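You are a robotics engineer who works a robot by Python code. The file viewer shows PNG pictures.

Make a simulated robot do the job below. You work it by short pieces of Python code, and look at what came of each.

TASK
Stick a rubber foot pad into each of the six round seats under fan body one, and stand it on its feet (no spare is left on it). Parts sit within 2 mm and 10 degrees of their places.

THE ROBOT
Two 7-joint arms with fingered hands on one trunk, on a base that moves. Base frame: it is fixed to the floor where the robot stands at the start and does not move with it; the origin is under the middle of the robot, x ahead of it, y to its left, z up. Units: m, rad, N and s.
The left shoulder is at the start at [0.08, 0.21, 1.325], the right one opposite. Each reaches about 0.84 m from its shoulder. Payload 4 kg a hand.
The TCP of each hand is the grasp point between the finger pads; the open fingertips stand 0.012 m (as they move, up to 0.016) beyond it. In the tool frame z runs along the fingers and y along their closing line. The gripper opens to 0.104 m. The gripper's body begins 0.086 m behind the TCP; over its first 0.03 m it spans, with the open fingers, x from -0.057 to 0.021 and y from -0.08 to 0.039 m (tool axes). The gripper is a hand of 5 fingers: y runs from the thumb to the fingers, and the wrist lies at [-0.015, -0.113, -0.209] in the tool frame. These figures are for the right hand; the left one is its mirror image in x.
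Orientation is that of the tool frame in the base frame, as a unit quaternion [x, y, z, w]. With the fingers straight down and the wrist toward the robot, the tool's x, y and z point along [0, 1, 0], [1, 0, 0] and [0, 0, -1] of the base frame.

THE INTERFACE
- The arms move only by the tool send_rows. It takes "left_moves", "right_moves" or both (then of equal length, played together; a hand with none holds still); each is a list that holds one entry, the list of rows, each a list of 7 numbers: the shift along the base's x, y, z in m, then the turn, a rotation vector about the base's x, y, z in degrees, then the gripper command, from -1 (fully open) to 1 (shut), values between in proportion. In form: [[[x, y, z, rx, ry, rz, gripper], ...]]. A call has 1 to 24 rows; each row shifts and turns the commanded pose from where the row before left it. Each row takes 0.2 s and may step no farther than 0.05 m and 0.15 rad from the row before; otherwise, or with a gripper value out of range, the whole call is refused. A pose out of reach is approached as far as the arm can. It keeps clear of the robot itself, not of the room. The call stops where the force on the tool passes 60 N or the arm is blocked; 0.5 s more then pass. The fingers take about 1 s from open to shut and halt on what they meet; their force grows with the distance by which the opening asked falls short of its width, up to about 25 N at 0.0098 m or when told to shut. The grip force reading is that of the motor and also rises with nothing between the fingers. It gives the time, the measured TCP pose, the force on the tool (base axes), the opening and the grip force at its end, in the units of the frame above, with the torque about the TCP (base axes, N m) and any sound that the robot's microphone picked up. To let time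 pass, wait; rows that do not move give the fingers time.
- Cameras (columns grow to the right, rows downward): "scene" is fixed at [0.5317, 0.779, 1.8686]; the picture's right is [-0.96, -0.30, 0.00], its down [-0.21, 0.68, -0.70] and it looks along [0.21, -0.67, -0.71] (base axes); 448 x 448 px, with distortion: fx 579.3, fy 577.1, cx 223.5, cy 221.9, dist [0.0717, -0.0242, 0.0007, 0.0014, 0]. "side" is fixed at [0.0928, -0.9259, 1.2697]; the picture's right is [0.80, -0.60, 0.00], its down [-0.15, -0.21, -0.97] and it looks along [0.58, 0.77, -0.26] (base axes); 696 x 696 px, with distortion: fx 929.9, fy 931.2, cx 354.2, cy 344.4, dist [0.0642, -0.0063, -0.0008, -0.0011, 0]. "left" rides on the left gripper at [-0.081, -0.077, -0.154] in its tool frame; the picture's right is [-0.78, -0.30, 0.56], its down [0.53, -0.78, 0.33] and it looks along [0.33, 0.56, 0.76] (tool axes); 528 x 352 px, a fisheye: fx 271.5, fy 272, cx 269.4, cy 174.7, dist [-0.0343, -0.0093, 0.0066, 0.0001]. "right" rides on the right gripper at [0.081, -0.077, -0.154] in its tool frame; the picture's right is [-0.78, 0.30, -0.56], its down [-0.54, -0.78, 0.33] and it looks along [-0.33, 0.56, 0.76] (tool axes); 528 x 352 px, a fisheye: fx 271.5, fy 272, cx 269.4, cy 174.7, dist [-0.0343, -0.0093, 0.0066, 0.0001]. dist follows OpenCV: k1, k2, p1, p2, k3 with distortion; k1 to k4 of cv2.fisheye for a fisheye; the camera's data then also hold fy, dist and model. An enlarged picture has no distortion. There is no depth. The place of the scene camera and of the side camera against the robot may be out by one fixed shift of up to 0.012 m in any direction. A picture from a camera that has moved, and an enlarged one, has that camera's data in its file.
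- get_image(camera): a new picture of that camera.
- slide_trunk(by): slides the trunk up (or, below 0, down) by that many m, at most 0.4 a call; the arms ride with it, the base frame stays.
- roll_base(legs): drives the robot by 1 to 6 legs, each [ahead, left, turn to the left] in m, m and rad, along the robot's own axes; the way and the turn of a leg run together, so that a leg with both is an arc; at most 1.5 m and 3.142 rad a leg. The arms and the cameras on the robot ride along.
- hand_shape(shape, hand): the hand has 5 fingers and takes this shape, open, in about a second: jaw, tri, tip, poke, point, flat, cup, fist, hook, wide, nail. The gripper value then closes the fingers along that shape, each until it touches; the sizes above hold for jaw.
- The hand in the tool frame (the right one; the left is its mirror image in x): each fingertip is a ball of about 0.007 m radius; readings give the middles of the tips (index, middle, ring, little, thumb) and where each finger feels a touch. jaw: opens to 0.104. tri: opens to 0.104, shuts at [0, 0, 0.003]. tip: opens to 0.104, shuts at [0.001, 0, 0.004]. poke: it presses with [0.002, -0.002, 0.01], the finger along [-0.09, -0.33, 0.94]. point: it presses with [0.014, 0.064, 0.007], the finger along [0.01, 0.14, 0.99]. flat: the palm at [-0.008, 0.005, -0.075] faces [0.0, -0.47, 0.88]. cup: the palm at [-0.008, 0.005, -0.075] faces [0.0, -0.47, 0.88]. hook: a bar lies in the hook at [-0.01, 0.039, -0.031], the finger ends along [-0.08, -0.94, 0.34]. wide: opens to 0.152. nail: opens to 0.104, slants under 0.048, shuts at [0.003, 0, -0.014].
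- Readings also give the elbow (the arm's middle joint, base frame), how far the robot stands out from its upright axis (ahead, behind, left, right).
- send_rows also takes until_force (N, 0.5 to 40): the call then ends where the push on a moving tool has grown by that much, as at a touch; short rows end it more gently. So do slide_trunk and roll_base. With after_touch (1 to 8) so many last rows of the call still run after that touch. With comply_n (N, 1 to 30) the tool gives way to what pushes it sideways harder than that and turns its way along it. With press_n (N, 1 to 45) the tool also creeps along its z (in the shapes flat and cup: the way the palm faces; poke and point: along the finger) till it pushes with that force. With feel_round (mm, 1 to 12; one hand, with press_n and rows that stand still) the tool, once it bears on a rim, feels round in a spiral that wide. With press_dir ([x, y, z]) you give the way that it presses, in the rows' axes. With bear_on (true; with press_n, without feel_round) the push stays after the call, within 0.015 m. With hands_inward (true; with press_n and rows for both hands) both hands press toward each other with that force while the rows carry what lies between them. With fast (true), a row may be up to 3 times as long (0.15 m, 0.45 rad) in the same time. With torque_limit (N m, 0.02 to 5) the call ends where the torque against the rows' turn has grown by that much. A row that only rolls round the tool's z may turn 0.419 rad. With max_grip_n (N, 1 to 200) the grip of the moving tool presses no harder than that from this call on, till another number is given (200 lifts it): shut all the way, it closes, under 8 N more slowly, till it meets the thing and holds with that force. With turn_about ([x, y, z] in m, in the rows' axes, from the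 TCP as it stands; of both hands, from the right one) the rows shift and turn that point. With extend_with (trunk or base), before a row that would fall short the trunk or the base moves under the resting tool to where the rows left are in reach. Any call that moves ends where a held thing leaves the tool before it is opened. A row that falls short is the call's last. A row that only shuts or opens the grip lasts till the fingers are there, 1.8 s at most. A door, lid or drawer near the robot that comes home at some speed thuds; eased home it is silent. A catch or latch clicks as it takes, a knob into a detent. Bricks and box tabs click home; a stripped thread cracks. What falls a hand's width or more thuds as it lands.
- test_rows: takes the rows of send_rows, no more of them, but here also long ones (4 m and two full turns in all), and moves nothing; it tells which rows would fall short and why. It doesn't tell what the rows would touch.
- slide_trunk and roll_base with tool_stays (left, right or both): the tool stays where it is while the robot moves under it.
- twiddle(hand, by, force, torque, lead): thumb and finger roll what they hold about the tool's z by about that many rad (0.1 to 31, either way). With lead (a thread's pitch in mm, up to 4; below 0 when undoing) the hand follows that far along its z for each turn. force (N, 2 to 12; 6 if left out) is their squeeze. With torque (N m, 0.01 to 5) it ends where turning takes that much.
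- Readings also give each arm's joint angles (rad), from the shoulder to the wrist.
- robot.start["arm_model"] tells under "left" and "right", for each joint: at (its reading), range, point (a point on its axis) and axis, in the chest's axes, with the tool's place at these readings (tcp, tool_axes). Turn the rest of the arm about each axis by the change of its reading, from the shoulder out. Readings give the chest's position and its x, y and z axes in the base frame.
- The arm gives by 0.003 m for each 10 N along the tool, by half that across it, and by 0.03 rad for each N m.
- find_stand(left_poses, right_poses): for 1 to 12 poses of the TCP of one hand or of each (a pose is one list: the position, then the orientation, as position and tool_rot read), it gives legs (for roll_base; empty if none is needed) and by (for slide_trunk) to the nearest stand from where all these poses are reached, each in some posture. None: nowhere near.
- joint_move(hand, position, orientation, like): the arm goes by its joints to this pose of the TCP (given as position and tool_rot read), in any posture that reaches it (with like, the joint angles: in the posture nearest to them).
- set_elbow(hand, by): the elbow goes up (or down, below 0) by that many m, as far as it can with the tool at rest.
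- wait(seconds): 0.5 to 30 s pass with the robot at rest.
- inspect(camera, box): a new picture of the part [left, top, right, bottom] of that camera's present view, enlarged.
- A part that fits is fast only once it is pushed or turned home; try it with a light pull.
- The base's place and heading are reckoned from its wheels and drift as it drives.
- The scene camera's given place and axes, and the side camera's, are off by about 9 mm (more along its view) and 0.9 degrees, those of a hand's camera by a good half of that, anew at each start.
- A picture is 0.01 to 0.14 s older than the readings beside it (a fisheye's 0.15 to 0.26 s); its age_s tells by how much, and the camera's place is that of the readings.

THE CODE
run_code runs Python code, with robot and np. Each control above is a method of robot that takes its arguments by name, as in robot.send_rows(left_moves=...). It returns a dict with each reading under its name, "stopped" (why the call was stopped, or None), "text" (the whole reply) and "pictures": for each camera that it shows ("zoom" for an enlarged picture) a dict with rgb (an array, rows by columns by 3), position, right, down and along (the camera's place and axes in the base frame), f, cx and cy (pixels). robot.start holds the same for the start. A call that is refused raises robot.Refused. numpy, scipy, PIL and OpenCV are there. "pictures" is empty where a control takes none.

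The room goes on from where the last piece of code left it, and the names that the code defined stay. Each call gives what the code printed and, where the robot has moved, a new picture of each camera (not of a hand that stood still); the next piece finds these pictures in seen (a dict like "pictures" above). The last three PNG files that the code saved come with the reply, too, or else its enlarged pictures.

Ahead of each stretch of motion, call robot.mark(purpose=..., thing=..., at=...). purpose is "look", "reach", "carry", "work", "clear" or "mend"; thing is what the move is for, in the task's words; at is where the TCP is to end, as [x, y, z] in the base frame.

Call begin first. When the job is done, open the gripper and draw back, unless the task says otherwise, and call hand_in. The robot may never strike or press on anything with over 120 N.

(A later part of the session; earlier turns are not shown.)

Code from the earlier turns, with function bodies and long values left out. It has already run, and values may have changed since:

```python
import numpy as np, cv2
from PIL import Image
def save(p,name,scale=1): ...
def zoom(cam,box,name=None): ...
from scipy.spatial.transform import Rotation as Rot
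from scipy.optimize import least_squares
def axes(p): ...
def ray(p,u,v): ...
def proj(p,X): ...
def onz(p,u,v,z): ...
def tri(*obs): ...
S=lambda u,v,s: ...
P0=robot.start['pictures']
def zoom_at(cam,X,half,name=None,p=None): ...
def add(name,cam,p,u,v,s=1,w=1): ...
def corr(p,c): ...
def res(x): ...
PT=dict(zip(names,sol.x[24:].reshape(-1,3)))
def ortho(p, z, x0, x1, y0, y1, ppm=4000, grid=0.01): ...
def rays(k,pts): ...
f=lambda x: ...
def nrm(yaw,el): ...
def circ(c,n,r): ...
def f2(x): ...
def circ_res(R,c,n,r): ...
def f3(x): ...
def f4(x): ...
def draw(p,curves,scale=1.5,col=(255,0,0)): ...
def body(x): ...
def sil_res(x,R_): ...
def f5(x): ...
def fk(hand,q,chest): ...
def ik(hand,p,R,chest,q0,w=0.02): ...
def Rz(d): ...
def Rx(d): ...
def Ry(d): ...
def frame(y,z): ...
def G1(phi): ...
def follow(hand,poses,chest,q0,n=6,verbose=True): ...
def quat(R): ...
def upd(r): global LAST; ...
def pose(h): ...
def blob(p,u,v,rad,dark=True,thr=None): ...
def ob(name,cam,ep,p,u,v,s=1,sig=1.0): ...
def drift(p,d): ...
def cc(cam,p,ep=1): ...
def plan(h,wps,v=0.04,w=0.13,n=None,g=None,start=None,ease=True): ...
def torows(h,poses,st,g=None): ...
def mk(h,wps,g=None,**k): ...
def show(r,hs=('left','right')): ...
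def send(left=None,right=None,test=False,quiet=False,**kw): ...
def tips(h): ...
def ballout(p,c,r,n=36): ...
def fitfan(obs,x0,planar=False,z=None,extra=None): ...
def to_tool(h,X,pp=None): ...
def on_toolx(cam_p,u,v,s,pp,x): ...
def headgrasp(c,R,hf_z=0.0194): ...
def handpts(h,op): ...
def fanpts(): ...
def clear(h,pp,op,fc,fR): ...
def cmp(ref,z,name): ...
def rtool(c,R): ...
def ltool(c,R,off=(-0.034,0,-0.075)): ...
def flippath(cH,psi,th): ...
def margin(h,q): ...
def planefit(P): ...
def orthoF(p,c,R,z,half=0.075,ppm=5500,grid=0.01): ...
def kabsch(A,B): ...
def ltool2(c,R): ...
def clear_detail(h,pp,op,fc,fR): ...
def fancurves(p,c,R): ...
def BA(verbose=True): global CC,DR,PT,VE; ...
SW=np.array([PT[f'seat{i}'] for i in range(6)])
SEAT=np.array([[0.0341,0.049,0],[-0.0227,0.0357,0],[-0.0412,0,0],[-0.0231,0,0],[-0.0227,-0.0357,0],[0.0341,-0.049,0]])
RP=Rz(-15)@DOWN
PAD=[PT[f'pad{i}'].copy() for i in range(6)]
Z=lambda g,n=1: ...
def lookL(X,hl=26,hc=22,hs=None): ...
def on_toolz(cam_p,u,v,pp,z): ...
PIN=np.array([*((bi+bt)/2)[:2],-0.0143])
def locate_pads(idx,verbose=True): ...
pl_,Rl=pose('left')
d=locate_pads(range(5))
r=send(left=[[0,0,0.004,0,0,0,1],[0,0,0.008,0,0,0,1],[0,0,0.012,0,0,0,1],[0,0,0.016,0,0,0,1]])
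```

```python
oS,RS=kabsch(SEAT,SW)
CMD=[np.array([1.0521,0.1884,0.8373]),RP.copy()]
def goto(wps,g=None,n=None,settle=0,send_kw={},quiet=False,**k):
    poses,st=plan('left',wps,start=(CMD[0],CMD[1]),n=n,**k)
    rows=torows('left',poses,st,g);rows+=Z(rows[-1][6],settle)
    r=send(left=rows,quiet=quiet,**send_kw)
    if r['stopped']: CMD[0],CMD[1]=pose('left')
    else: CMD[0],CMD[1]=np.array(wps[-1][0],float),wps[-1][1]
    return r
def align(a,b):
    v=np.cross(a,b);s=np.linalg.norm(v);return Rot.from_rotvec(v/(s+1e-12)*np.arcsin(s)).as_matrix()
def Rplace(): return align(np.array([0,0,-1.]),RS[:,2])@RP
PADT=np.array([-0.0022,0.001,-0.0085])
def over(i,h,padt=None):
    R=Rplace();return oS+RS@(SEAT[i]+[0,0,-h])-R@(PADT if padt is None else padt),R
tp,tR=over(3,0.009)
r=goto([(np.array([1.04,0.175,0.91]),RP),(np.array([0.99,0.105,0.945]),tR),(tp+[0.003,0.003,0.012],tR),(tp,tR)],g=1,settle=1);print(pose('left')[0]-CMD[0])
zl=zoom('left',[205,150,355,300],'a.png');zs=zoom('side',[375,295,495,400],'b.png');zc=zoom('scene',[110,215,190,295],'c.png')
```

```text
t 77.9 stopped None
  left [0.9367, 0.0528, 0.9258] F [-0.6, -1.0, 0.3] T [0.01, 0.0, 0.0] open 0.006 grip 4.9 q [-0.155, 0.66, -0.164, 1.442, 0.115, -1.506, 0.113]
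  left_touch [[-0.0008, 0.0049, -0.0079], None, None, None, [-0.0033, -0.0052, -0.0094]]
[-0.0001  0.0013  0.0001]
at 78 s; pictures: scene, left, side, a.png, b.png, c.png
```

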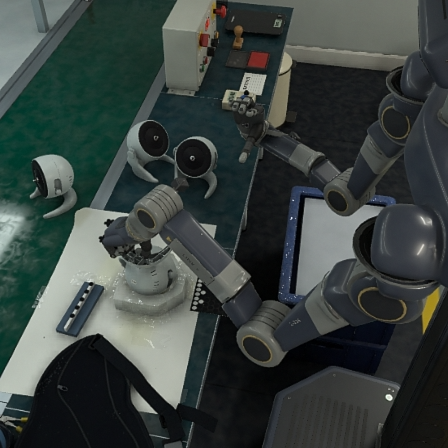

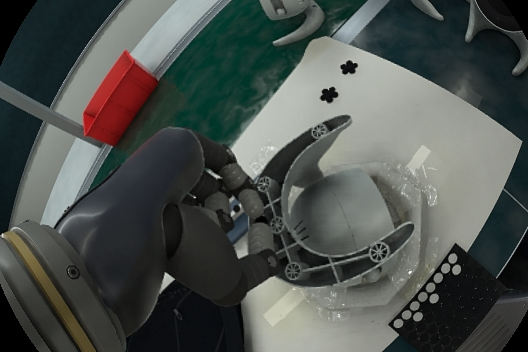

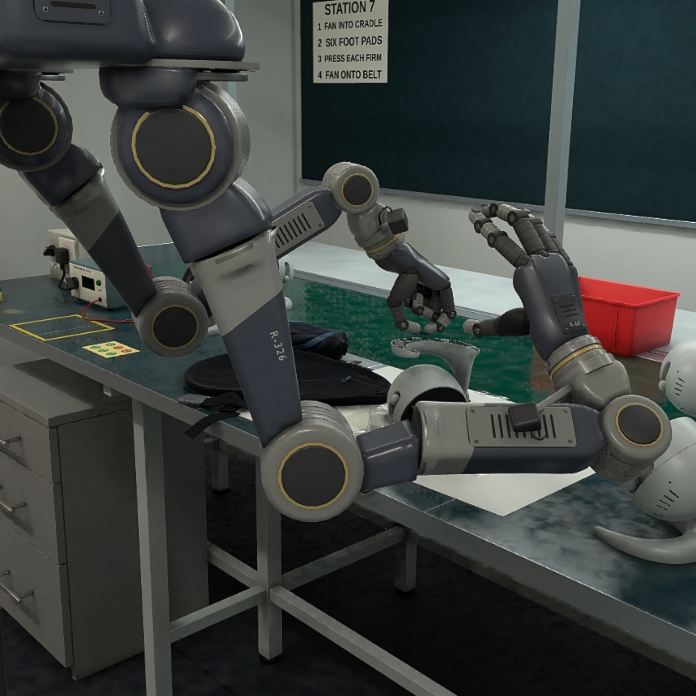

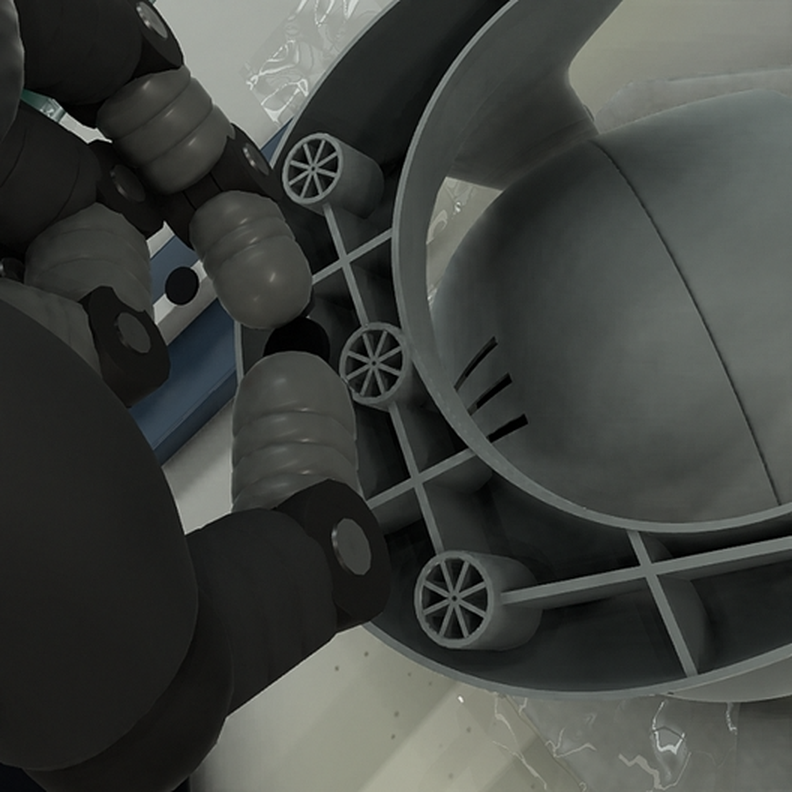

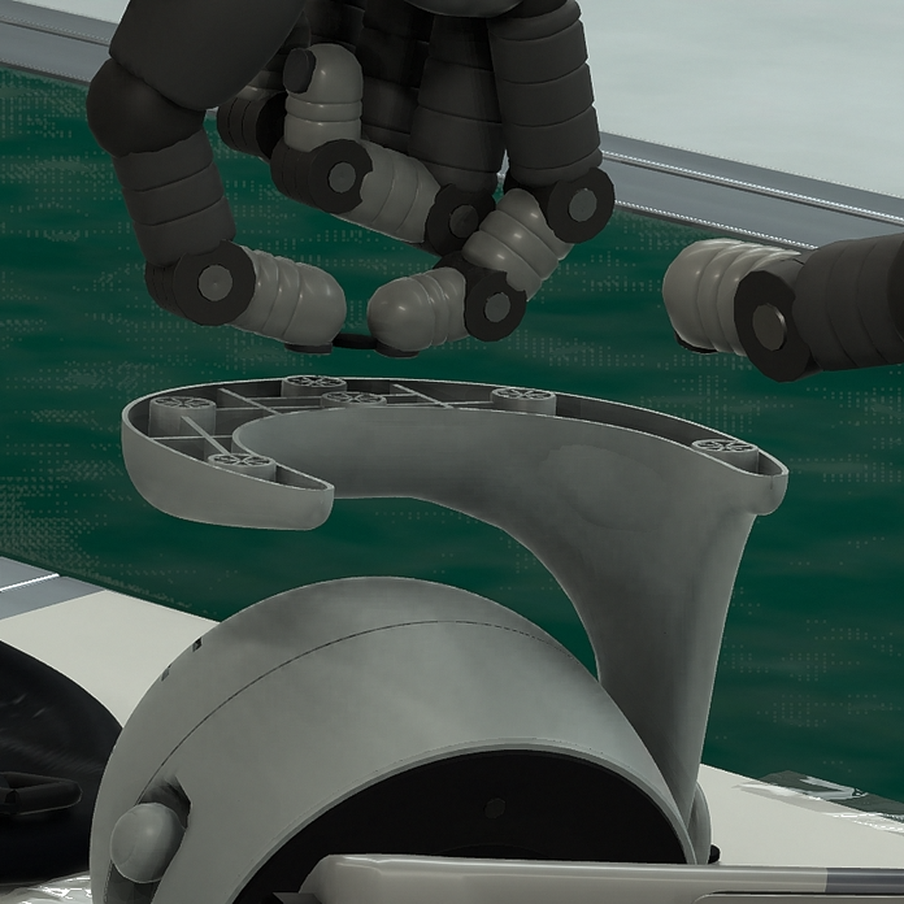

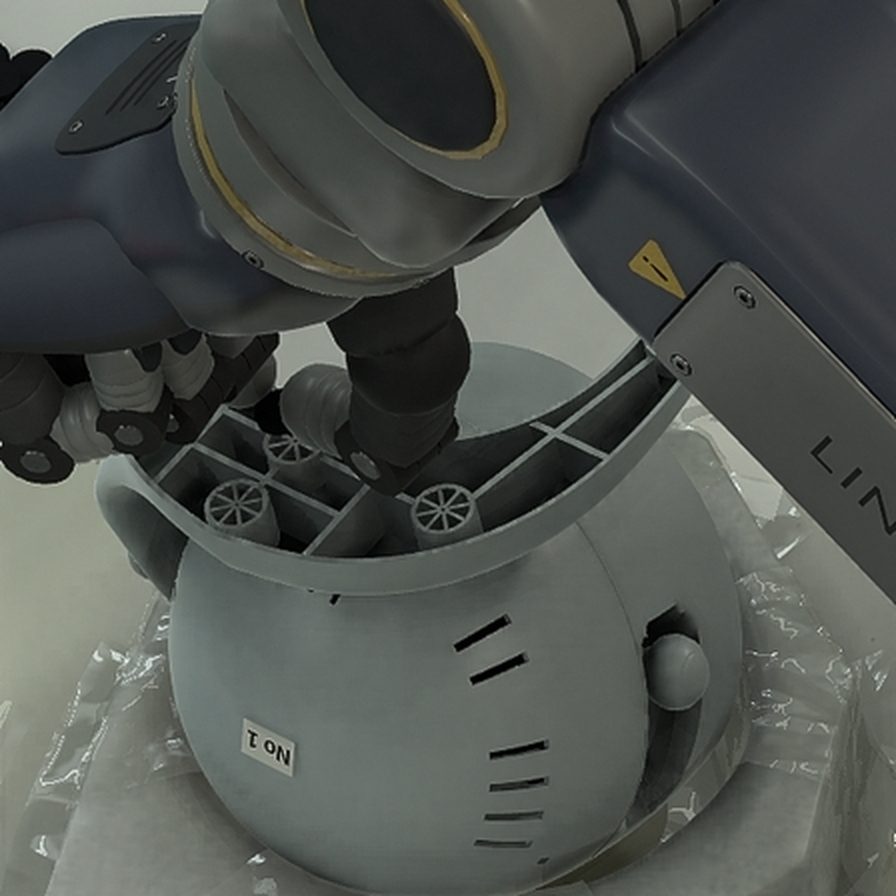

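```python
from scipy.ndimage import map_coordinates
aa=np.radians(np.arange(0,360,15));sp=np.radians(np.arange(0,360,45))
BR=np.array([[0.0056*np.cos(a),0.0056*np.sin(a),0] for a in aa]+[[r_*np.cos(a),r_*np.sin(a),0] for a in sp for r_ in(0.0012,0.0022,0.0032,0.0042)])
DK=np.array([[r_*np.cos(a+np.pi/8),r_*np.sin(a+np.pi/8),0] for a in sp for r_ in(0.0027,0.0035,0.0043)])
def gray(p): return cv2.GaussianBlur(p['rgb'].astype(np.float32).mean(2),(0,0),0.6)
def find_seat(p,i,win=0.004):
    g=gray(p);c0=oS+RS@SEAT[i];u0=proj(p,c0)[0];H,W=g.shape
    sc=p['f']/((c0-p['position'])@p['along'])
    if not(0.006*sc<u0[0]<W-0.006*sc and 0.006*sc<u0[1]<H-0.006*sc): return None
    B=proj(p,c0+BR@RS.T);D=proj(p,c0+DK@RS.T)
    def score(off):
        b=map_coordinates(g,[(B[None,:,1]+off[:,1,None]).ravel(),(B[None,:,0]+off[:,0,None]).ravel()],order=1,mode='nearest').reshape(len(off),-1)
        d=map_coordinates(g,[(D[None,:,1]+off[:,1,None]).ravel(),(D[None,:,0]+off[:,0,None]).ravel()],order=1,mode='nearest').reshape(len(off),-1)
        return (b.mean(1)-d.mean(1))/np.sqrt(b.var(1)+d.var(1)+25)
    w=win*sc;gx=np.arange(-w,w,0.75);off=np.array(np.meshgrid(gx,gx)).reshape(2,-1).T;o=off[score(off).argmax()]
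    gx=np.arange(-1,1.01,0.1);off=o+np.array(np.meshgrid(gx,gx)).reshape(2,-1).T;s=score(off);return u0+off[s.argmax()],s.max()
def pad_edge(p,X,thr):
    g=cv2.GaussianBlur(p['rgb'].astype(np.float32).max(2),(0,0),0.8);u,v=proj(p,X)[0];rr=0.0055*p['f']/((X-p['position'])@p['along'])
    m=(g<thr).astype(np.uint8);msk=np.zeros_like(m);cv2.circle(msk,(int(u),int(v)),int(rr*1.55),1,-1);m&=msk
    m=cv2.morphologyEx(m,cv2.MORPH_OPEN,np.ones((3,3),np.uint8))
    n,lab,st,ce=cv2.connectedComponentsWithStats(m)
    if n<2: return None
    k=1+np.argmax(st[1:,4]);cs,_=cv2.findContours((lab==k).astype(np.uint8),cv2.RETR_EXTERNAL,cv2.CHAIN_APPROX_NONE)
    return max(cs,key=len)[:,0].astype(float)
ang=np.linspace(0,2*np.pi,72,endpoint=False);DIRS=np.c_[np.cos(ang),np.sin(ang)]
def pad_outline(p,X,Rn,r=0.0055,t=0.002):
    ring=np.c_[r*np.cos(ang),r*np.sin(ang),0*ang];return proj(p,X+np.r_[ring+[0,0,t/2],ring-[0,0,t/2]]@Rn.T)
def pad_sd(p,X,Rn,pts,r=0.0055): return (pts@DIRS.T-(pad_outline(p,X,Rn,r)@DIRS.T).max(0)).max(1)
for cam,z in(('left',zl),('side',zs),('scene',zc)):
    p=cc(cam,z)
    for i in range(6):
        f_=find_seat(p,i)
        if f_: print(cam,i,np.round(f_[0],1),round(f_[1],2),np.round(f_[0]-proj(p,oS+RS@SEAT[i])[0],1))
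Xp=pose('left')[0]+pose('left')[1]@PADT
zl6=zoom('left',[230,190,300,260]);zs6=zoom_at('side',Xp,30,None,cc('side',P0['side']))
for z,cam,nm in((zl6,'left','a.png'),(zs6,'side','b.png')):
    p=cc(cam,z);u,v=proj(p,Xp)[0];print(z['rgb'][int(v)-12:int(v)+13:4,int(u)].max(1),z['rgb'][int(v)-4,int(u)-48:int(u)+49:8].max(1))
    im=np.clip(z['rgb'].astype(float)*3,0,255).astype(np.uint8)
    e=pad_edge(p,Xp,14)
    if e is not None:
        for x,y in e.astype(int): im[y,x]=(255,0,0)
    for x,y in pad_outline(p,Xp,pose('left')[1]).astype(int): im[y,x]=(0,255,0)
    Image.fromarray(im).resize((900,900)).save(nm)
```

```text
left 1 [275.3 383.1] 0.61 [ -0.8 -11.8]
left 2 [170.1 286. ] 0.44 [ 7.8 14.1]
left 3 [225.2 231.7] 0.62 [ 1.  -4.2]
left 4 [186.7 105.1] 0.55 [ 1.9 -0.4]
side 0 [185.4 354.2] 1.99 [-0.5 -0.3]
side 1 [140.6 309.8] 1.38 [-0.  -0.6]
side 2 [241.4 293.5] 1.62 [ 0.  -0.5]
side 3 [272.3 306.1] 1.43 [ 0.2 -0.6]
side 4 [402.8 303.1] 1.58 [ 0.5 -0.7]
side 5 [557.6 343.4] 1.93 [ 0.8 -0.4]
scene 0 [327.9 173.5] 0.41 [-9.5  6.3]
scene 1 [220.9 254.4] 5.7 [-0.2  0.1]
scene 2 [118.1 251.7] 3.74 [ 0.3 -0.1]
scene 3 [147.1 220.1] 1.08 [-0.2  0.4]
scene 4 [ 80.6 173.7] 0.4 [  4.  -10.9]
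scene 5 [134.1  84.2] 0.23 [-6.8  7. ]
[ 3  2  3  2  0 68 65] [38  3  2  2  2  3  3  3  3  4  5  5  7]
[11 11  9 61 57 57 58] [30 31 29 42 11  8  9 10  9 10  9  8 15]
at 78 s; pictures: a.png, b.png
```

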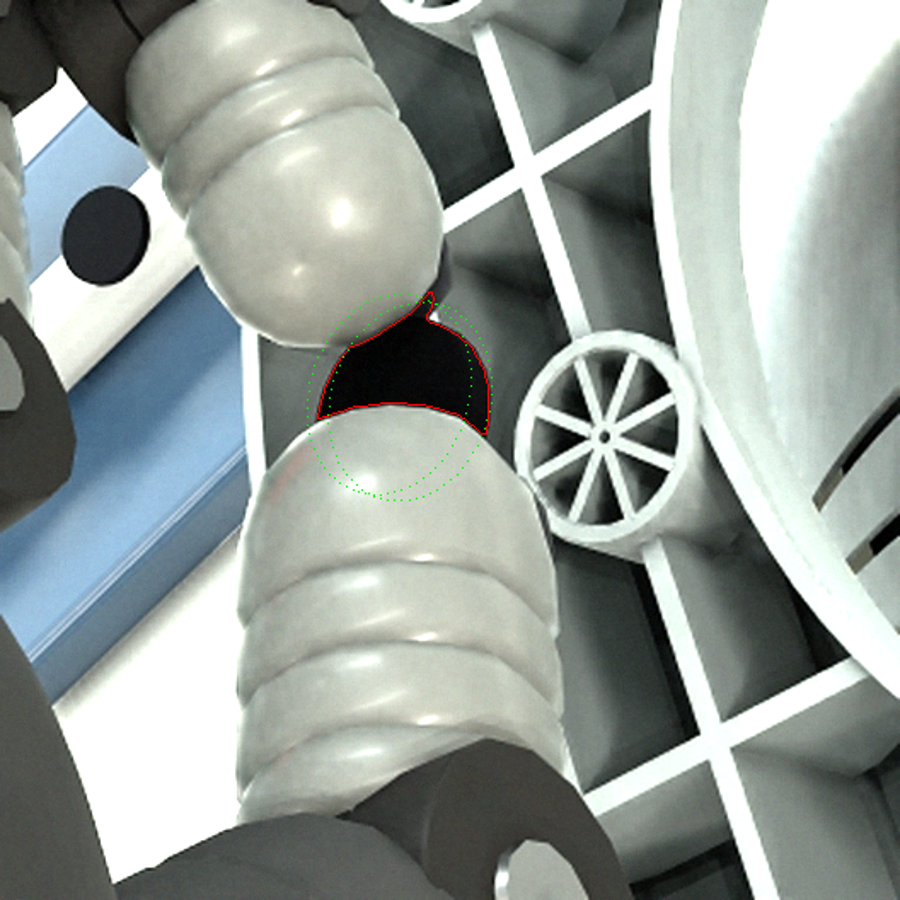

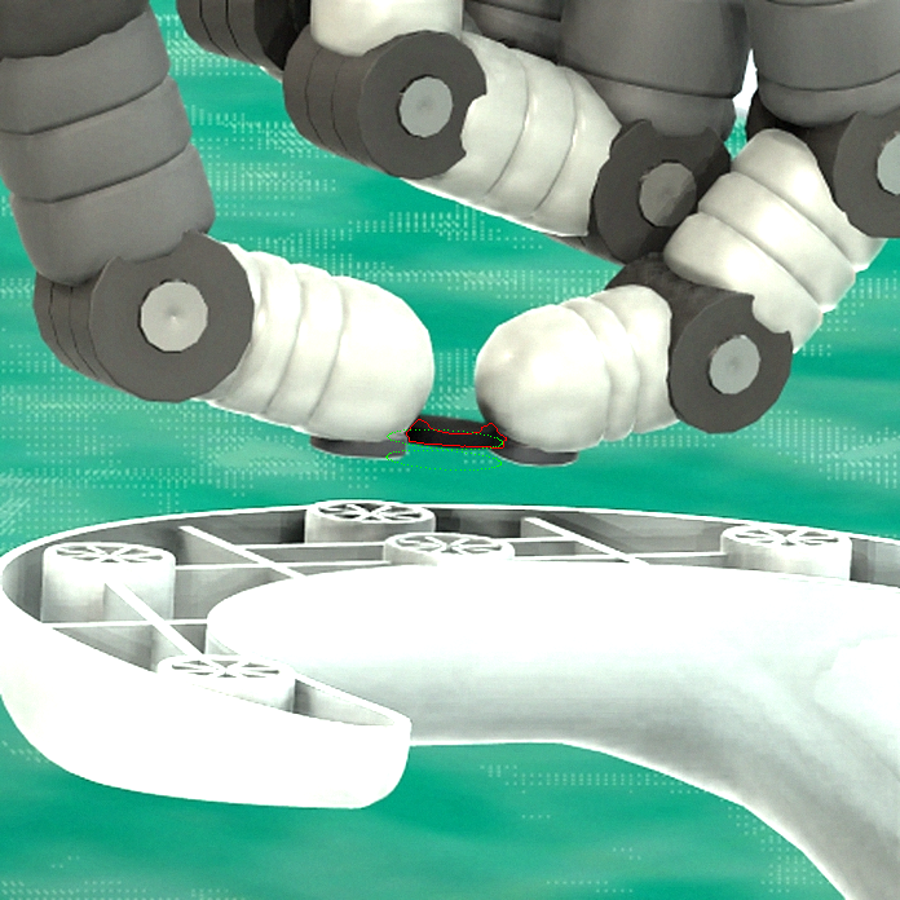

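```python
p=cc('left',zl)
for i in range(6):
    f_=find_seat(p,i,0.008)
    if f_: print(i,np.round(f_[0],1),round(f_[1],2),np.round(f_[0]-proj(p,oS+RS@SEAT[i])[0],1))
print(zl['position'],zl['right'],zl['along'],pose('left'))
print('scene pred',(proj(cc('scene',zc),Xp)+.5)*2)
zl_w=zoom('left',[235,105,405,290],'a.png');p=cc('left',zl_w)
for i in range(6):
    f_=find_seat(p,i,0.008)
    if f_: print(i,np.round(f_[0],1),round(f_[1],2),np.round(f_[0]-proj(p,oS+RS@SEAT[i])[0],1))
zc6=zoom_at('scene',Xp,20,None,cc('scene',P0['scene']));p=cc('scene',zc6)
im=np.clip(zc6['rgb'].astype(float)*2.5,0,255).astype(np.uint8)
for x,y in np.r_[pad_outline(p,Xp,pose('left')[1]),proj(p,ballout(p,tips('left')[4],0.008))].astype(int): im[y,x]=(0,255,0)
Image.fromarray(im).resize((900,900)).save('b.png')
```

```text
1 [302.7 398.6] 7.42 [26.6  3.7]
2 [170.1 286. ] 0.44 [ 7.8 14.1]
3 [248.9 241.2] 5.66 [24.7  5.3]
4 [208.3 111.7] 8.11 [23.6  6.2]
[0.8536 0.0005 1.0902] [-0.5238 -0.6985 -0.4876] [ 0.5607  0.1484 -0.8147] (array([0.9367, 0.0528, 0.9258]), array([[ 0.2474,  0.9655, -0.0808],
       [ 0.967 , -0.2513, -0.0424],
       [-0.0613, -0.0677, -0.9958]]))
scene pred [[284.1434 414.7219]]
0 [404.9 399.5] 10.12 [20.8  5.7]
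1 [172.3 438.5] 6.9 [20.7  3.2]
2 [ 69.3 366.8] 0.41 [ 6.2 27.1]
3 [130.2 315.8] 5.25 [19.  4.]
4 [ 98.7 215.2] 7.29 [18.2  4.9]
5 [234.   84.1] 10.49 [17.5  7.4]
at 78 s; pictures: a.png, b.png
```

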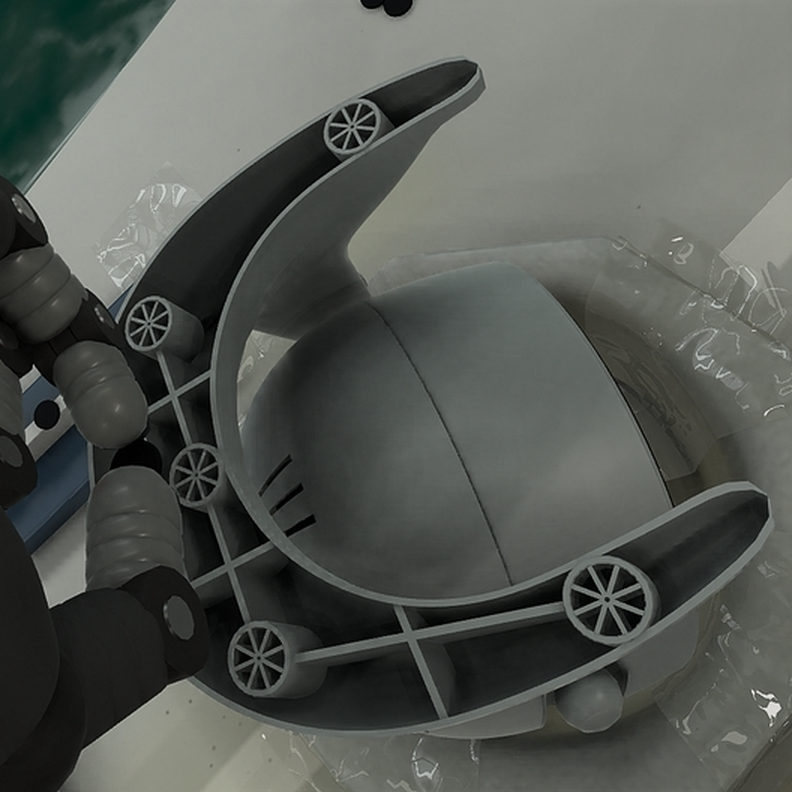

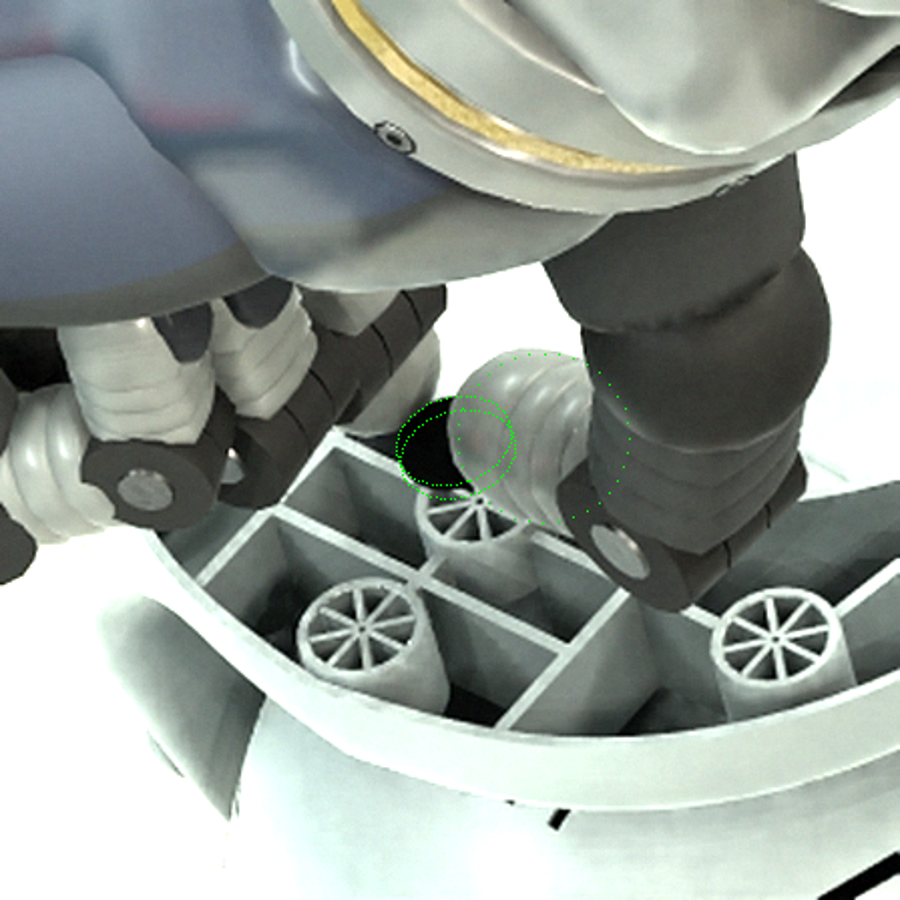

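```python
PADR=0.0053
DONE={}
def measure(i,held=True,save_=True,Xp=None):
    """joint fit: foot pose, left camera offset, pad place. returns pad offset from seat i in the foot frame"""
    global oS,RS
    pl_,Rl=pose('left')
    if Xp is None: Xp=pl_+Rl@PADT if held else oS+RS@(SEAT[i]+[0,0,-0.001])
    rawL=cc('left',robot.get_image(camera='left')['pictures']['left'])
    uv=proj(rawL,oS+SEAT@RS.T);lo=np.maximum(uv.min(0)-22,0);hi=np.minimum(uv.max(0)+22,[528,352])
    Zs={'left':zoom('left',[*lo,*hi]),'side':zoom('side',[378,300,494,390]),'scene':zoom('scene',[112,215,187,290])}
    so=[]
    for cam,z in Zs.items():
        p=cc(cam,z)
        for k in range(6):
            if k in DONE or (k==i and not held): continue
            f_=find_seat(p,k,0.006 if cam=='left' else 0.004)
            if f_ and f_[1]>(1.15 if cam=='side' else 2.5): so.append((cam,p,k,f_[0]))
    Zp={'left':zoom_at('left',Xp,35,None,rawL),'side':zoom_at('side',Xp,30,None,cc('side',P0['side']))}
    E={'left':pad_edge(cc('left',Zp['left']),Xp,11),'side':pad_edge(cc('side',Zp['side']),Xp+[0,0,0.001],24)}
    def shifted(cam,p,x):
        if cam!='left': return p
        q=corr(p,np.r_[0,0,0,x[9:12]]);q['position']=q['position']+x[6:9];return q
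    def fseat(x):
        Rn=Rot.from_rotvec(x[3:6]).as_matrix()@RS;r=[]
        for cam,p,k,uv in so: r.append((proj(shifted(cam,p,x),oS+x[:3]+Rn@SEAT[k])[0]-uv)/0.5)
        return np.concatenate(r+[x[:3]/0.002,x[3:6]/0.02,x[6:9]/0.001,x[9:12]/0.004])
    s=least_squares(fseat,np.zeros(12),x_scale=[.001]*3+[.01]*3+[.001]*3+[.01]*3,loss='soft_l1',f_scale=2);x=s.x
    o2=oS+x[:3];R2=Rot.from_rotvec(x[3:6]).as_matrix()@RS
    print('seats',[(c_[:2],k) for c_,_,k,_ in so],'rms px',round(float(np.sqrt(np.mean(s.fun[:-12]**2))*.5),2),'foot moved mm',np.round(x[:3]*1e3,1),'deg',np.round(np.degrees(x[3:6]),1),'cam',np.round(x[6:9]*1e3,1))
    oS,RS=o2,R2
    PP={c_:shifted(c_,cc(c_,Zp[c_]),x) for c_ in Zp}
    return PP,E,Xp,Zp
r=upd(robot.wait(seconds=0.5));print(pose('left')[0]-CMD[0])
PP,E,Xp,Zp=measure(3)
for cam,nm in(('left','a.png'),('side','b.png')):
    im=np.clip(Zp[cam]['rgb'].astype(float)*2.5,0,255).astype(np.uint8)
    for x,y in E[cam].astype(int): im[y,x]=(255,0,0)
    for x,y in pad_outline(PP[cam],Xp,pose('left')[1],PADR).astype(int): im[y,x]=(0,255,0)
    Image.fromarray(im).resize((900,900)).save(nm)
```

```text
[-0.0001  0.0015  0.0003]
seats [('le', 0), ('le', 1), ('le', 5), ('si', 0), ('si', 1), ('si', 2), ('si', 3), ('si', 4), ('si', 5), ('sc', 1), ('sc', 2)] rms px 0.33 foot moved mm [-0.  -0.1  0.1] deg [-0. -0. -0.] cam [ 1.2 -0.1  0.4]
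at 78 s; pictures: scene, side, a.png, b.png
```

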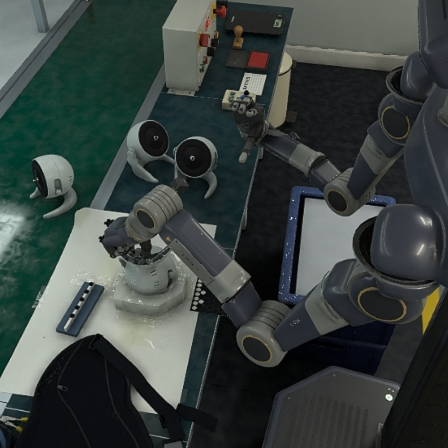

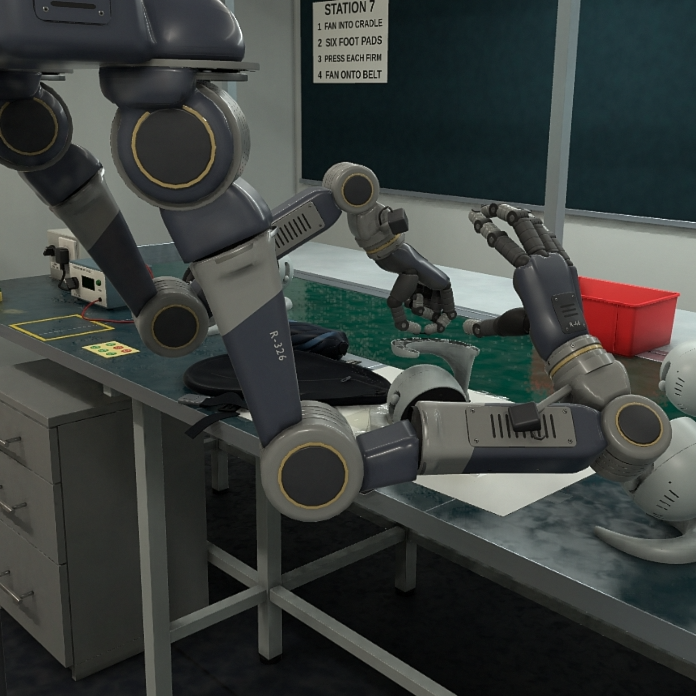

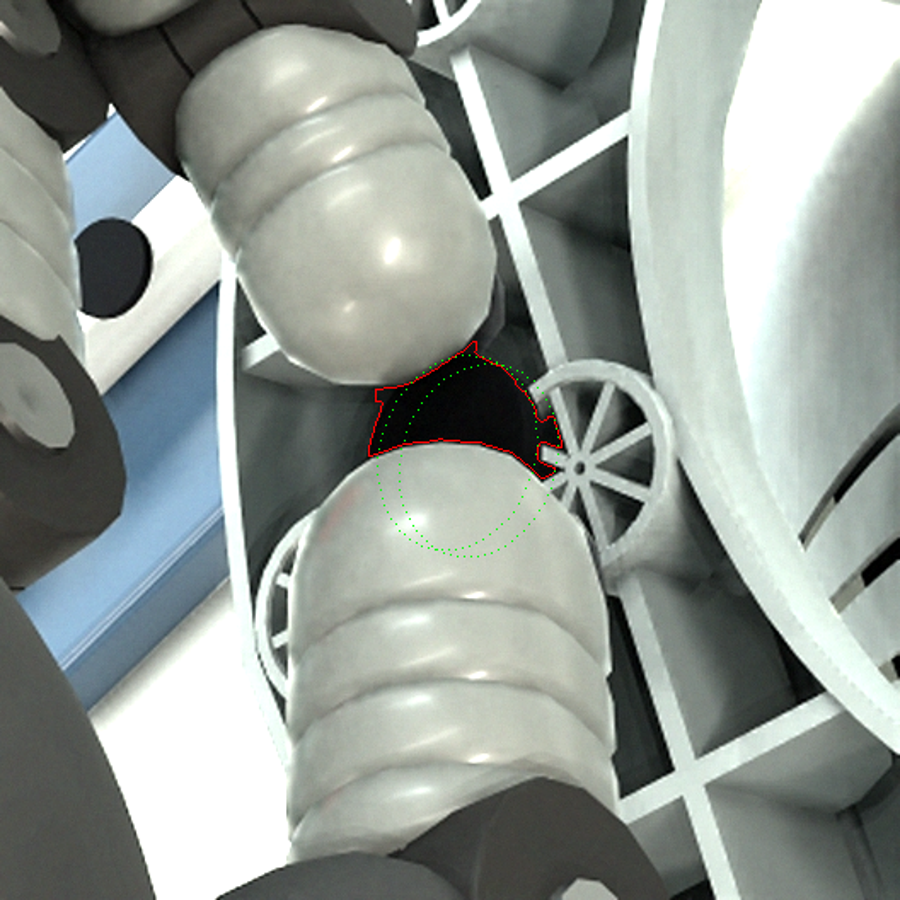

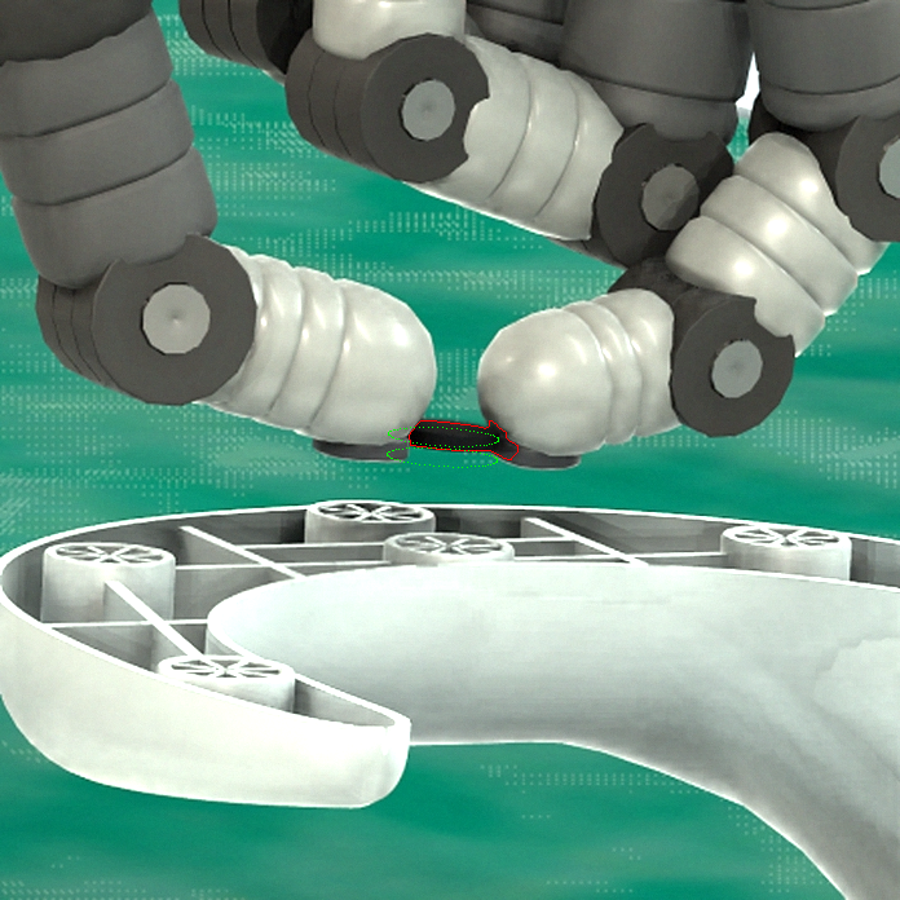

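```python
PADR=0.0054;PADH=0.0015
def pad_outline(p,X,Rn,r=None,t=None):
    r=r or PADR;t=t or PADH
    ring=np.c_[r*np.cos(ang),r*np.sin(ang),0*ang];return proj(p,X+np.r_[ring+[0,0,t/2],ring-[0,0,t/2]]@Rn.T)
def pad_sd(p,X,Rn,pts): return (pts@DIRS.T-(pad_outline(p,X,Rn)@DIRS.T).max(0)).max(1)
def fitpad(PP,E,Xp,Rn,i,Zp=None,names=('a.png','b.png'),zfix=None):
    def mk_(x): return Xp+x[:3],Rot.from_rotvec([x[3],x[4],0]).as_matrix()@Rn
    def cost(x,c):
        X,R_=mk_(x);t=0
        for cam in E:
            if E[cam] is None: continue
            d=pad_sd(PP[cam],X,R_,E[cam][::2])+0.5
            t+=np.mean(np.where(d>0,np.log1p((d/c)**2),np.minimum(np.log1p((d/c)**2),1.0)))
        if zfix is not None: t+=((RS.T@(X-oS))[2]-zfix)**2/0.0005**2*0.3
        return t+0.02*(x[3]**2+x[4]**2)/0.07**2
    from scipy.optimize import minimize
    sc=np.array([.001]*3+[.05]*2);x=np.zeros(5)
    for c in(6,2.0):
        x=minimize(lambda y:cost(y*sc,c),x/sc,method='Nelder-Mead',options=dict(initial_simplex=np.r_[[x/sc],x/sc+np.eye(5)*(1 if c>3 else .3)],xatol=.01,fatol=1e-4,maxfev=700)).x*sc
    X,R_=mk_(x);off=RS.T@(X-oS)-SEAT[i]
    print('pad rel. seat',i,'mm (foot axes)',np.round(off*1e3,2),'tilt',np.round(np.degrees(np.arccos(abs(R_[:,2]@RS[:,2]))),1))
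    if Zp:
        ims=[]
        for cam in Zp:
            im=np.clip(Zp[cam]['rgb'].astype(float)*2.2,0,255).astype(np.uint8)
            for u,v in pad_outline(PP[cam],X,R_)[::2].astype(int):
                if 0<=v<im.shape[0] and 0<=u<im.shape[1]: im[v,u]=(255,0,0)
            for u,v in pad_outline(PP[cam],oS+RS@SEAT[i],RS,0.006,1e-5)[:72:2].astype(int):
                if 0<=v<im.shape[0] and 0<=u<im.shape[1]: im[v,u]=(0,255,0)
            h_=im.shape[0];ims.append(cv2.resize(im[h_//6:-h_//6,h_//6:-h_//6],(600,600),interpolation=cv2.INTER_CUBIC))
        Image.fromarray(np.hstack(ims)).save(names[0])
    return X,off
X,off=fitpad(PP,E,Xp,pose('left')[1],3,Zp);print(to_tool('left',X),X-(CMD[0]+CMD[1]@PADT))
```

```text
pad rel. seat 3 mm (foot axes) [ -0.68  -0.95 -10.44] tilt 3.0
[-0.003   0.0024 -0.0096] [0.0012 0.0004 0.0014]
at 78 s; pictures: a.png
```

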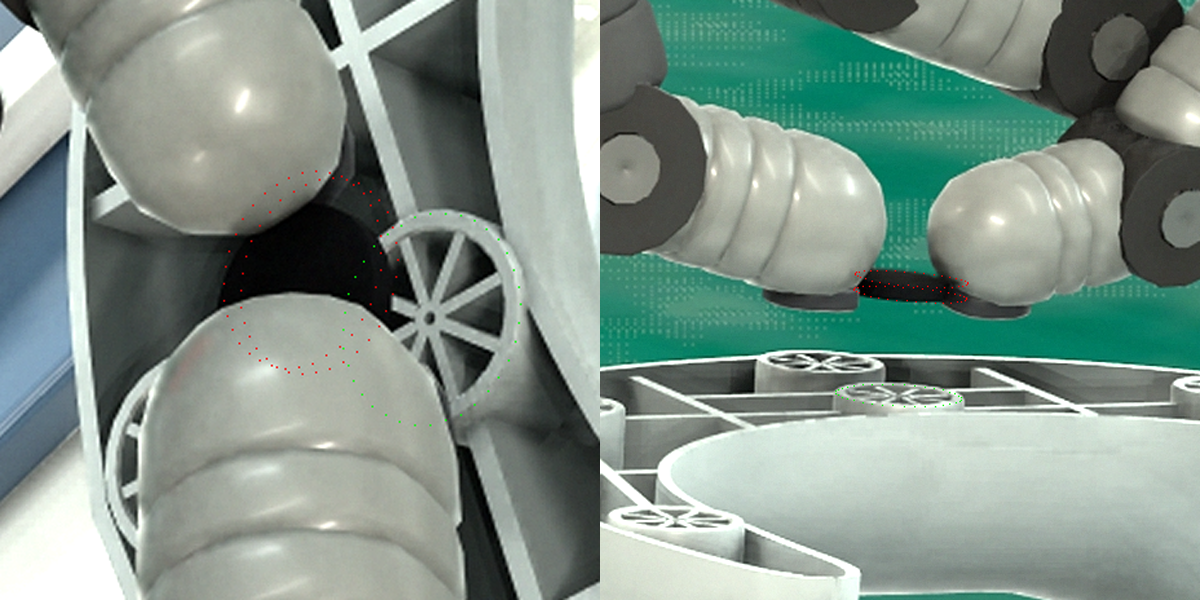

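```python
from scipy.optimize import minimize
def outline_sil(p,X,Rn):
    O=pad_outline(p,X,Rn);hull=cv2.convexHull(O.astype(np.float32))[:,0].astype(float)
    Hh=np.r_[hull,hull[:1]];s=np.r_[0,np.cumsum(np.linalg.norm(np.diff(Hh,axis=0),axis=1))];t=np.linspace(0,s[-1],120,endpoint=False)
    P=np.c_[np.interp(t,s,Hh[:,0]),np.interp(t,s,Hh[:,1])];T=np.roll(P,-1,0)-np.roll(P,1,0);Nn=np.c_[T[:,1],-T[:,0]];Nn/=np.linalg.norm(Nn,axis=1)[:,None]
    if ((P-P.mean(0))*Nn).sum()<0: Nn=-Nn
    return P,Nn
def padscore(g,p,X,Rn,dark,w):
    P,Nn=outline_sil(p,X,Rn);sm=lambda Q:map_coordinates(g,[Q[:,1],Q[:,0]],order=1,mode='nearest')
    a=sm(P-Nn*w);b=sm(P+Nn*w);a2=sm(P-Nn*2*w)
    return np.mean(np.clip(np.log((b+4)/(a+4)),-0.2,1.0)*np.clip(2-np.maximum(a,a2)/dark,0,1))
def fitpad(PP,E,Xp,Rn,i,Zp,name='a.png',zfix=None,dark={'left':14,'side':26,'scene':20},prior=0.003):
    G={c_:cv2.GaussianBlur(Zp[c_]['rgb'].astype(np.float32).max(2),(0,0),0.8) for c_ in Zp}
    def mk_(x): return Xp+x[:3],Rot.from_rotvec([x[3],x[4],0]).as_matrix()@Rn
    def cost(x,w):
        X,R_=mk_(x);t=-sum(padscore(G[c_],PP[c_],X,R_,dark[c_],w) for c_ in G)
        if zfix is not None: t+=((RS.T@(X-oS))[2]-zfix)**2/0.0005**2*0.05
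        return t+0.005*(x[3]**2+x[4]**2)/0.07**2+0.02*(x[:3]@x[:3])/prior**2
    gr=[np.array([a,b,c_,0,0])*1e-3 for a in(-2,-1,0,1,2) for b in(-2,-1,0,1,2) for c_ in((-2,-1,0,1,2) if zfix is None else (0,))]
    sc=np.array([.001]*3+[.05]*2);best=None
    for x in sorted(gr,key=lambda x:cost(x,5))[:3]:
        for w in(4,2):
            m=minimize(lambda y:cost(y*sc,w),x/sc,method='Nelder-Mead',options=dict(initial_simplex=np.r_[[x/sc],x/sc+np.eye(5)*(0.6 if w>3 else .25)],xatol=.02,fatol=1e-4,maxfev=300));x=m.x*sc
        if best is None or m.fun<best[0]: best=(m.fun,x)
    X,R_=mk_(best[1]);off=RS.T@(X-oS)-SEAT[i]
    print('pad rel. seat',i,'mm (foot axes)',np.round(off*1e3,2),'tilt',np.round(np.degrees(np.arccos(min(1,abs(R_[:,2]@RS[:,2])))),1),'score',round(-best[0],2))
    ims=[]
    for cam in Zp:
        im=np.clip(Zp[cam]['rgb'].astype(float)*2.2,0,255).astype(np.uint8)
        for u,v in outline_sil(PP[cam],X,R_)[0][::2].round().astype(int):
            if 0<=v<im.shape[0] and 0<=u<im.shape[1]: im[v,u]=(255,0,0)
        for u,v in pad_outline(PP[cam],oS+RS@SEAT[i],RS,0.006,1e-5)[:72:2].round().astype(int):
            if 0<=v<im.shape[0] and 0<=u<im.shape[1]: im[v,u]=(0,255,0)
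        h_=im.shape[0];ims.append(cv2.resize(im[h_//5:-h_//5,h_//5:-h_//5],(560,560),interpolation=cv2.INTER_CUBIC))
    if name: Image.fromarray(np.hstack(ims)).save(name)
    return X,off
X,off=fitpad(PP,E,Xp,pose('left')[1],3,Zp);print(to_tool('left',X),X-(CMD[0]+CMD[1]@PADT))
```

```text
pad rel. seat 3 mm (foot axes) [ -1.62   0.54 -10.59] tilt 4.6 score 0.94
[-0.0021  0.0009 -0.0098] [0.     0.0017 0.0016]
at 78 s; pictures: a.png
```

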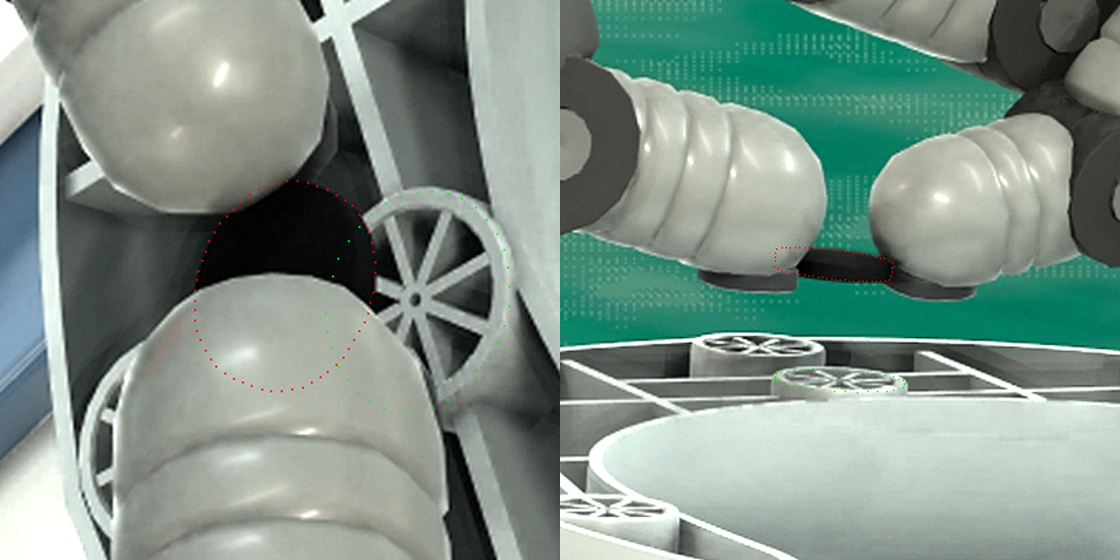

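```python
PADT=np.array([-0.0021,0.0009,-0.0098])
def lower(off,h=0.0028,n=3):
    d=RS@(np.array([0,0,-h])-off)
    return goto([(CMD[0]+RS@[-off[0],-off[1],0]+RS[:,2]*(d@RS[:,2])*0.45,CMD[1]),(CMD[0]+d,CMD[1])],n=n,g=1,settle=3,quiet=True)
r=lower(off);print(r['left_mean force'],pose('left')[0]-CMD[0],r.get('left_touch'))
PP,E,Xp,Zp=measure(3);X,off=fitpad(PP,E,Xp,pose('left')[1],3,Zp)
```

```text
[0.08, 0.08, 0.49] [-0.0006  0.0014 -0.0007] [[-0.0017, 0.0062, -0.0083], None, None, None, [-0.0028, -0.0049, -0.0089]]
seats [('le', 0), ('le', 2), ('le', 5), ('si', 0), ('si', 5), ('sc', 2)] rms px 0.15 foot moved mm [ 0.2 -0.2 -0.2] deg [-0.4  0.1 -0.1] cam [ 0.1  0.7 -0.5]
pad rel. seat 3 mm (foot axes) [ 0.85 -0.23 -1.6 ] tilt 1.9 score 1.02
at 80 s; pictures: scene, left, side, a.png
```

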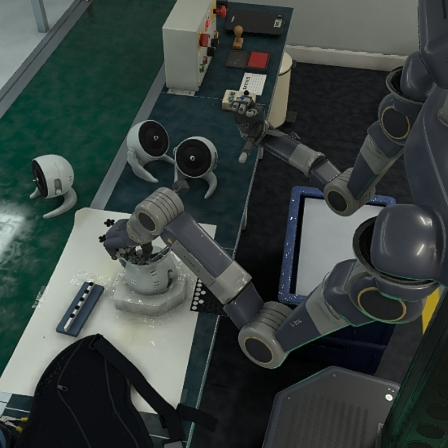

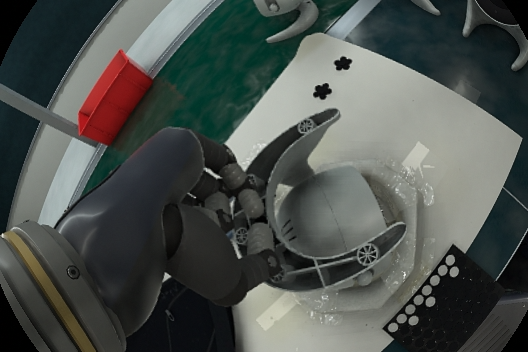

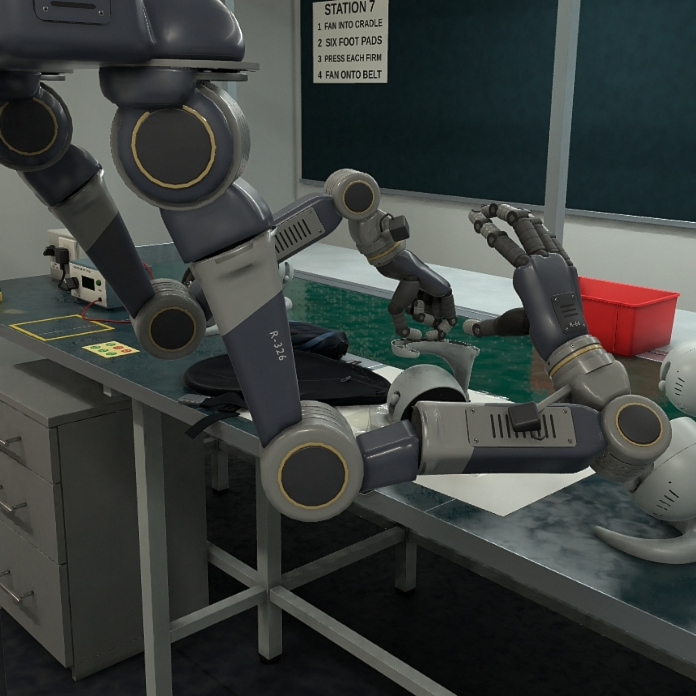

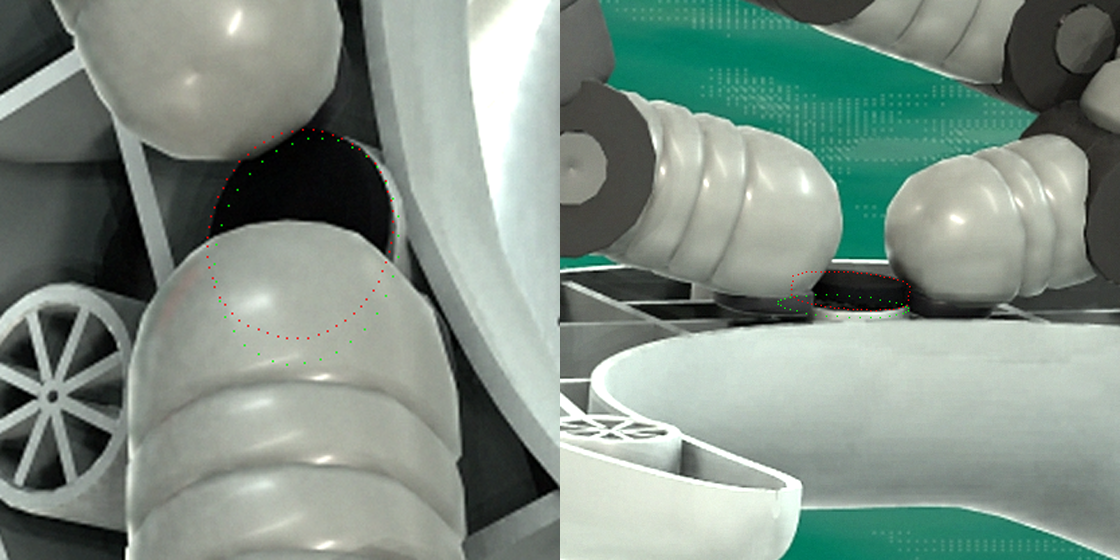

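```python
r=goto([(CMD[0]+RS@[-0.0005,0.0001,0.0010],CMD[1])],n=1,g=1,settle=3,quiet=True);print(r['left_mean force'],pose('left')[0]-CMD[0],r.get('left_touch'))
PP,E,Xp,Zp=measure(3);X,off=fitpad(PP,E,Xp,pose('left')[1],3,Zp,'a.png')
if np.hypot(*off[:2])<0.0012:
    r=send(left=Z(0.68,4));print(r['left_mean force'],r['left_fingertips'],r['text'][-300:])
    PP,E,Xp,Zp=measure(3,held=False);X,off=fitpad(PP,E,Xp,RS,3,Zp,'b.png')
```

```text
[-0.09, -0.03, 0.41] [-0.0005  0.0009  0.0004] [[-0.0023, 0.0052, -0.0076], None, None, None, [-0.0031, -0.0051, -0.0093]]
seats [('le', 0), ('le', 2), ('le', 5), ('si', 0), ('si', 5), ('sc', 2)] rms px 0.14 foot moved mm [0. 0. 0.] deg [0.1 0.  0.1] cam [ 0.   0.8 -0.5]
pad rel. seat 3 mm (foot axes) [ 0.8  -0.19 -1.58] tilt 1.5 score 1.01
t 83.0 stopped None
  left [0.9372, 0.05, 0.9177] F [0.6, 0.0, 1.9] T [-0.04, 0.0, -0.01] open 0.0166 grip 0.1 q [-0.159, 0.646, -0.168, 1.429, 0.112, -1.478, 0.117]
  left_touch [[-0.0055, 0.0164, -0.0072], None, None, None, None]
[-0.11, 0.1, 0.7] [[-0.0043, 0.0156, -0.0138], [0.0072, -0.0033, -0.057], [0.0246, -0.0052, -0.0641], [0.0359, -0.0062, -0.0686], [-0.0025, -0.0147, -0.0144]] turn about the tool's z of: [1.92, -2.094]
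trunk travel left (down, up): [-0.601, 0.239]
robot x, y, heading: [0.3637, 0.0036, -0.001]
stands out: [0.634, 0.27, 0.283, 0.478]
chest position: [0.3654, 0.0067, 1.2241]
chest axes: [[1.0, -0.0044, -0.0025], [0.0044, 1.0, 0.0007], [0.0024, -0.0007, 1.0]]
seats [('le', 0), ('le', 2), ('le', 5), ('si', 0), ('si', 5), ('sc', 2)] rms px 0.19 foot moved mm [ 0.5 -0.2  0. ] deg [0.  0.2 0.1] cam [ 0.3 -0.  -0.1]
pad rel. seat 3 mm (foot axes) [ 0.63  0.38 -1.27] tilt 0.8 score 1.7
at 83 s; pictures: scene, left, side, a.png, b.png
```

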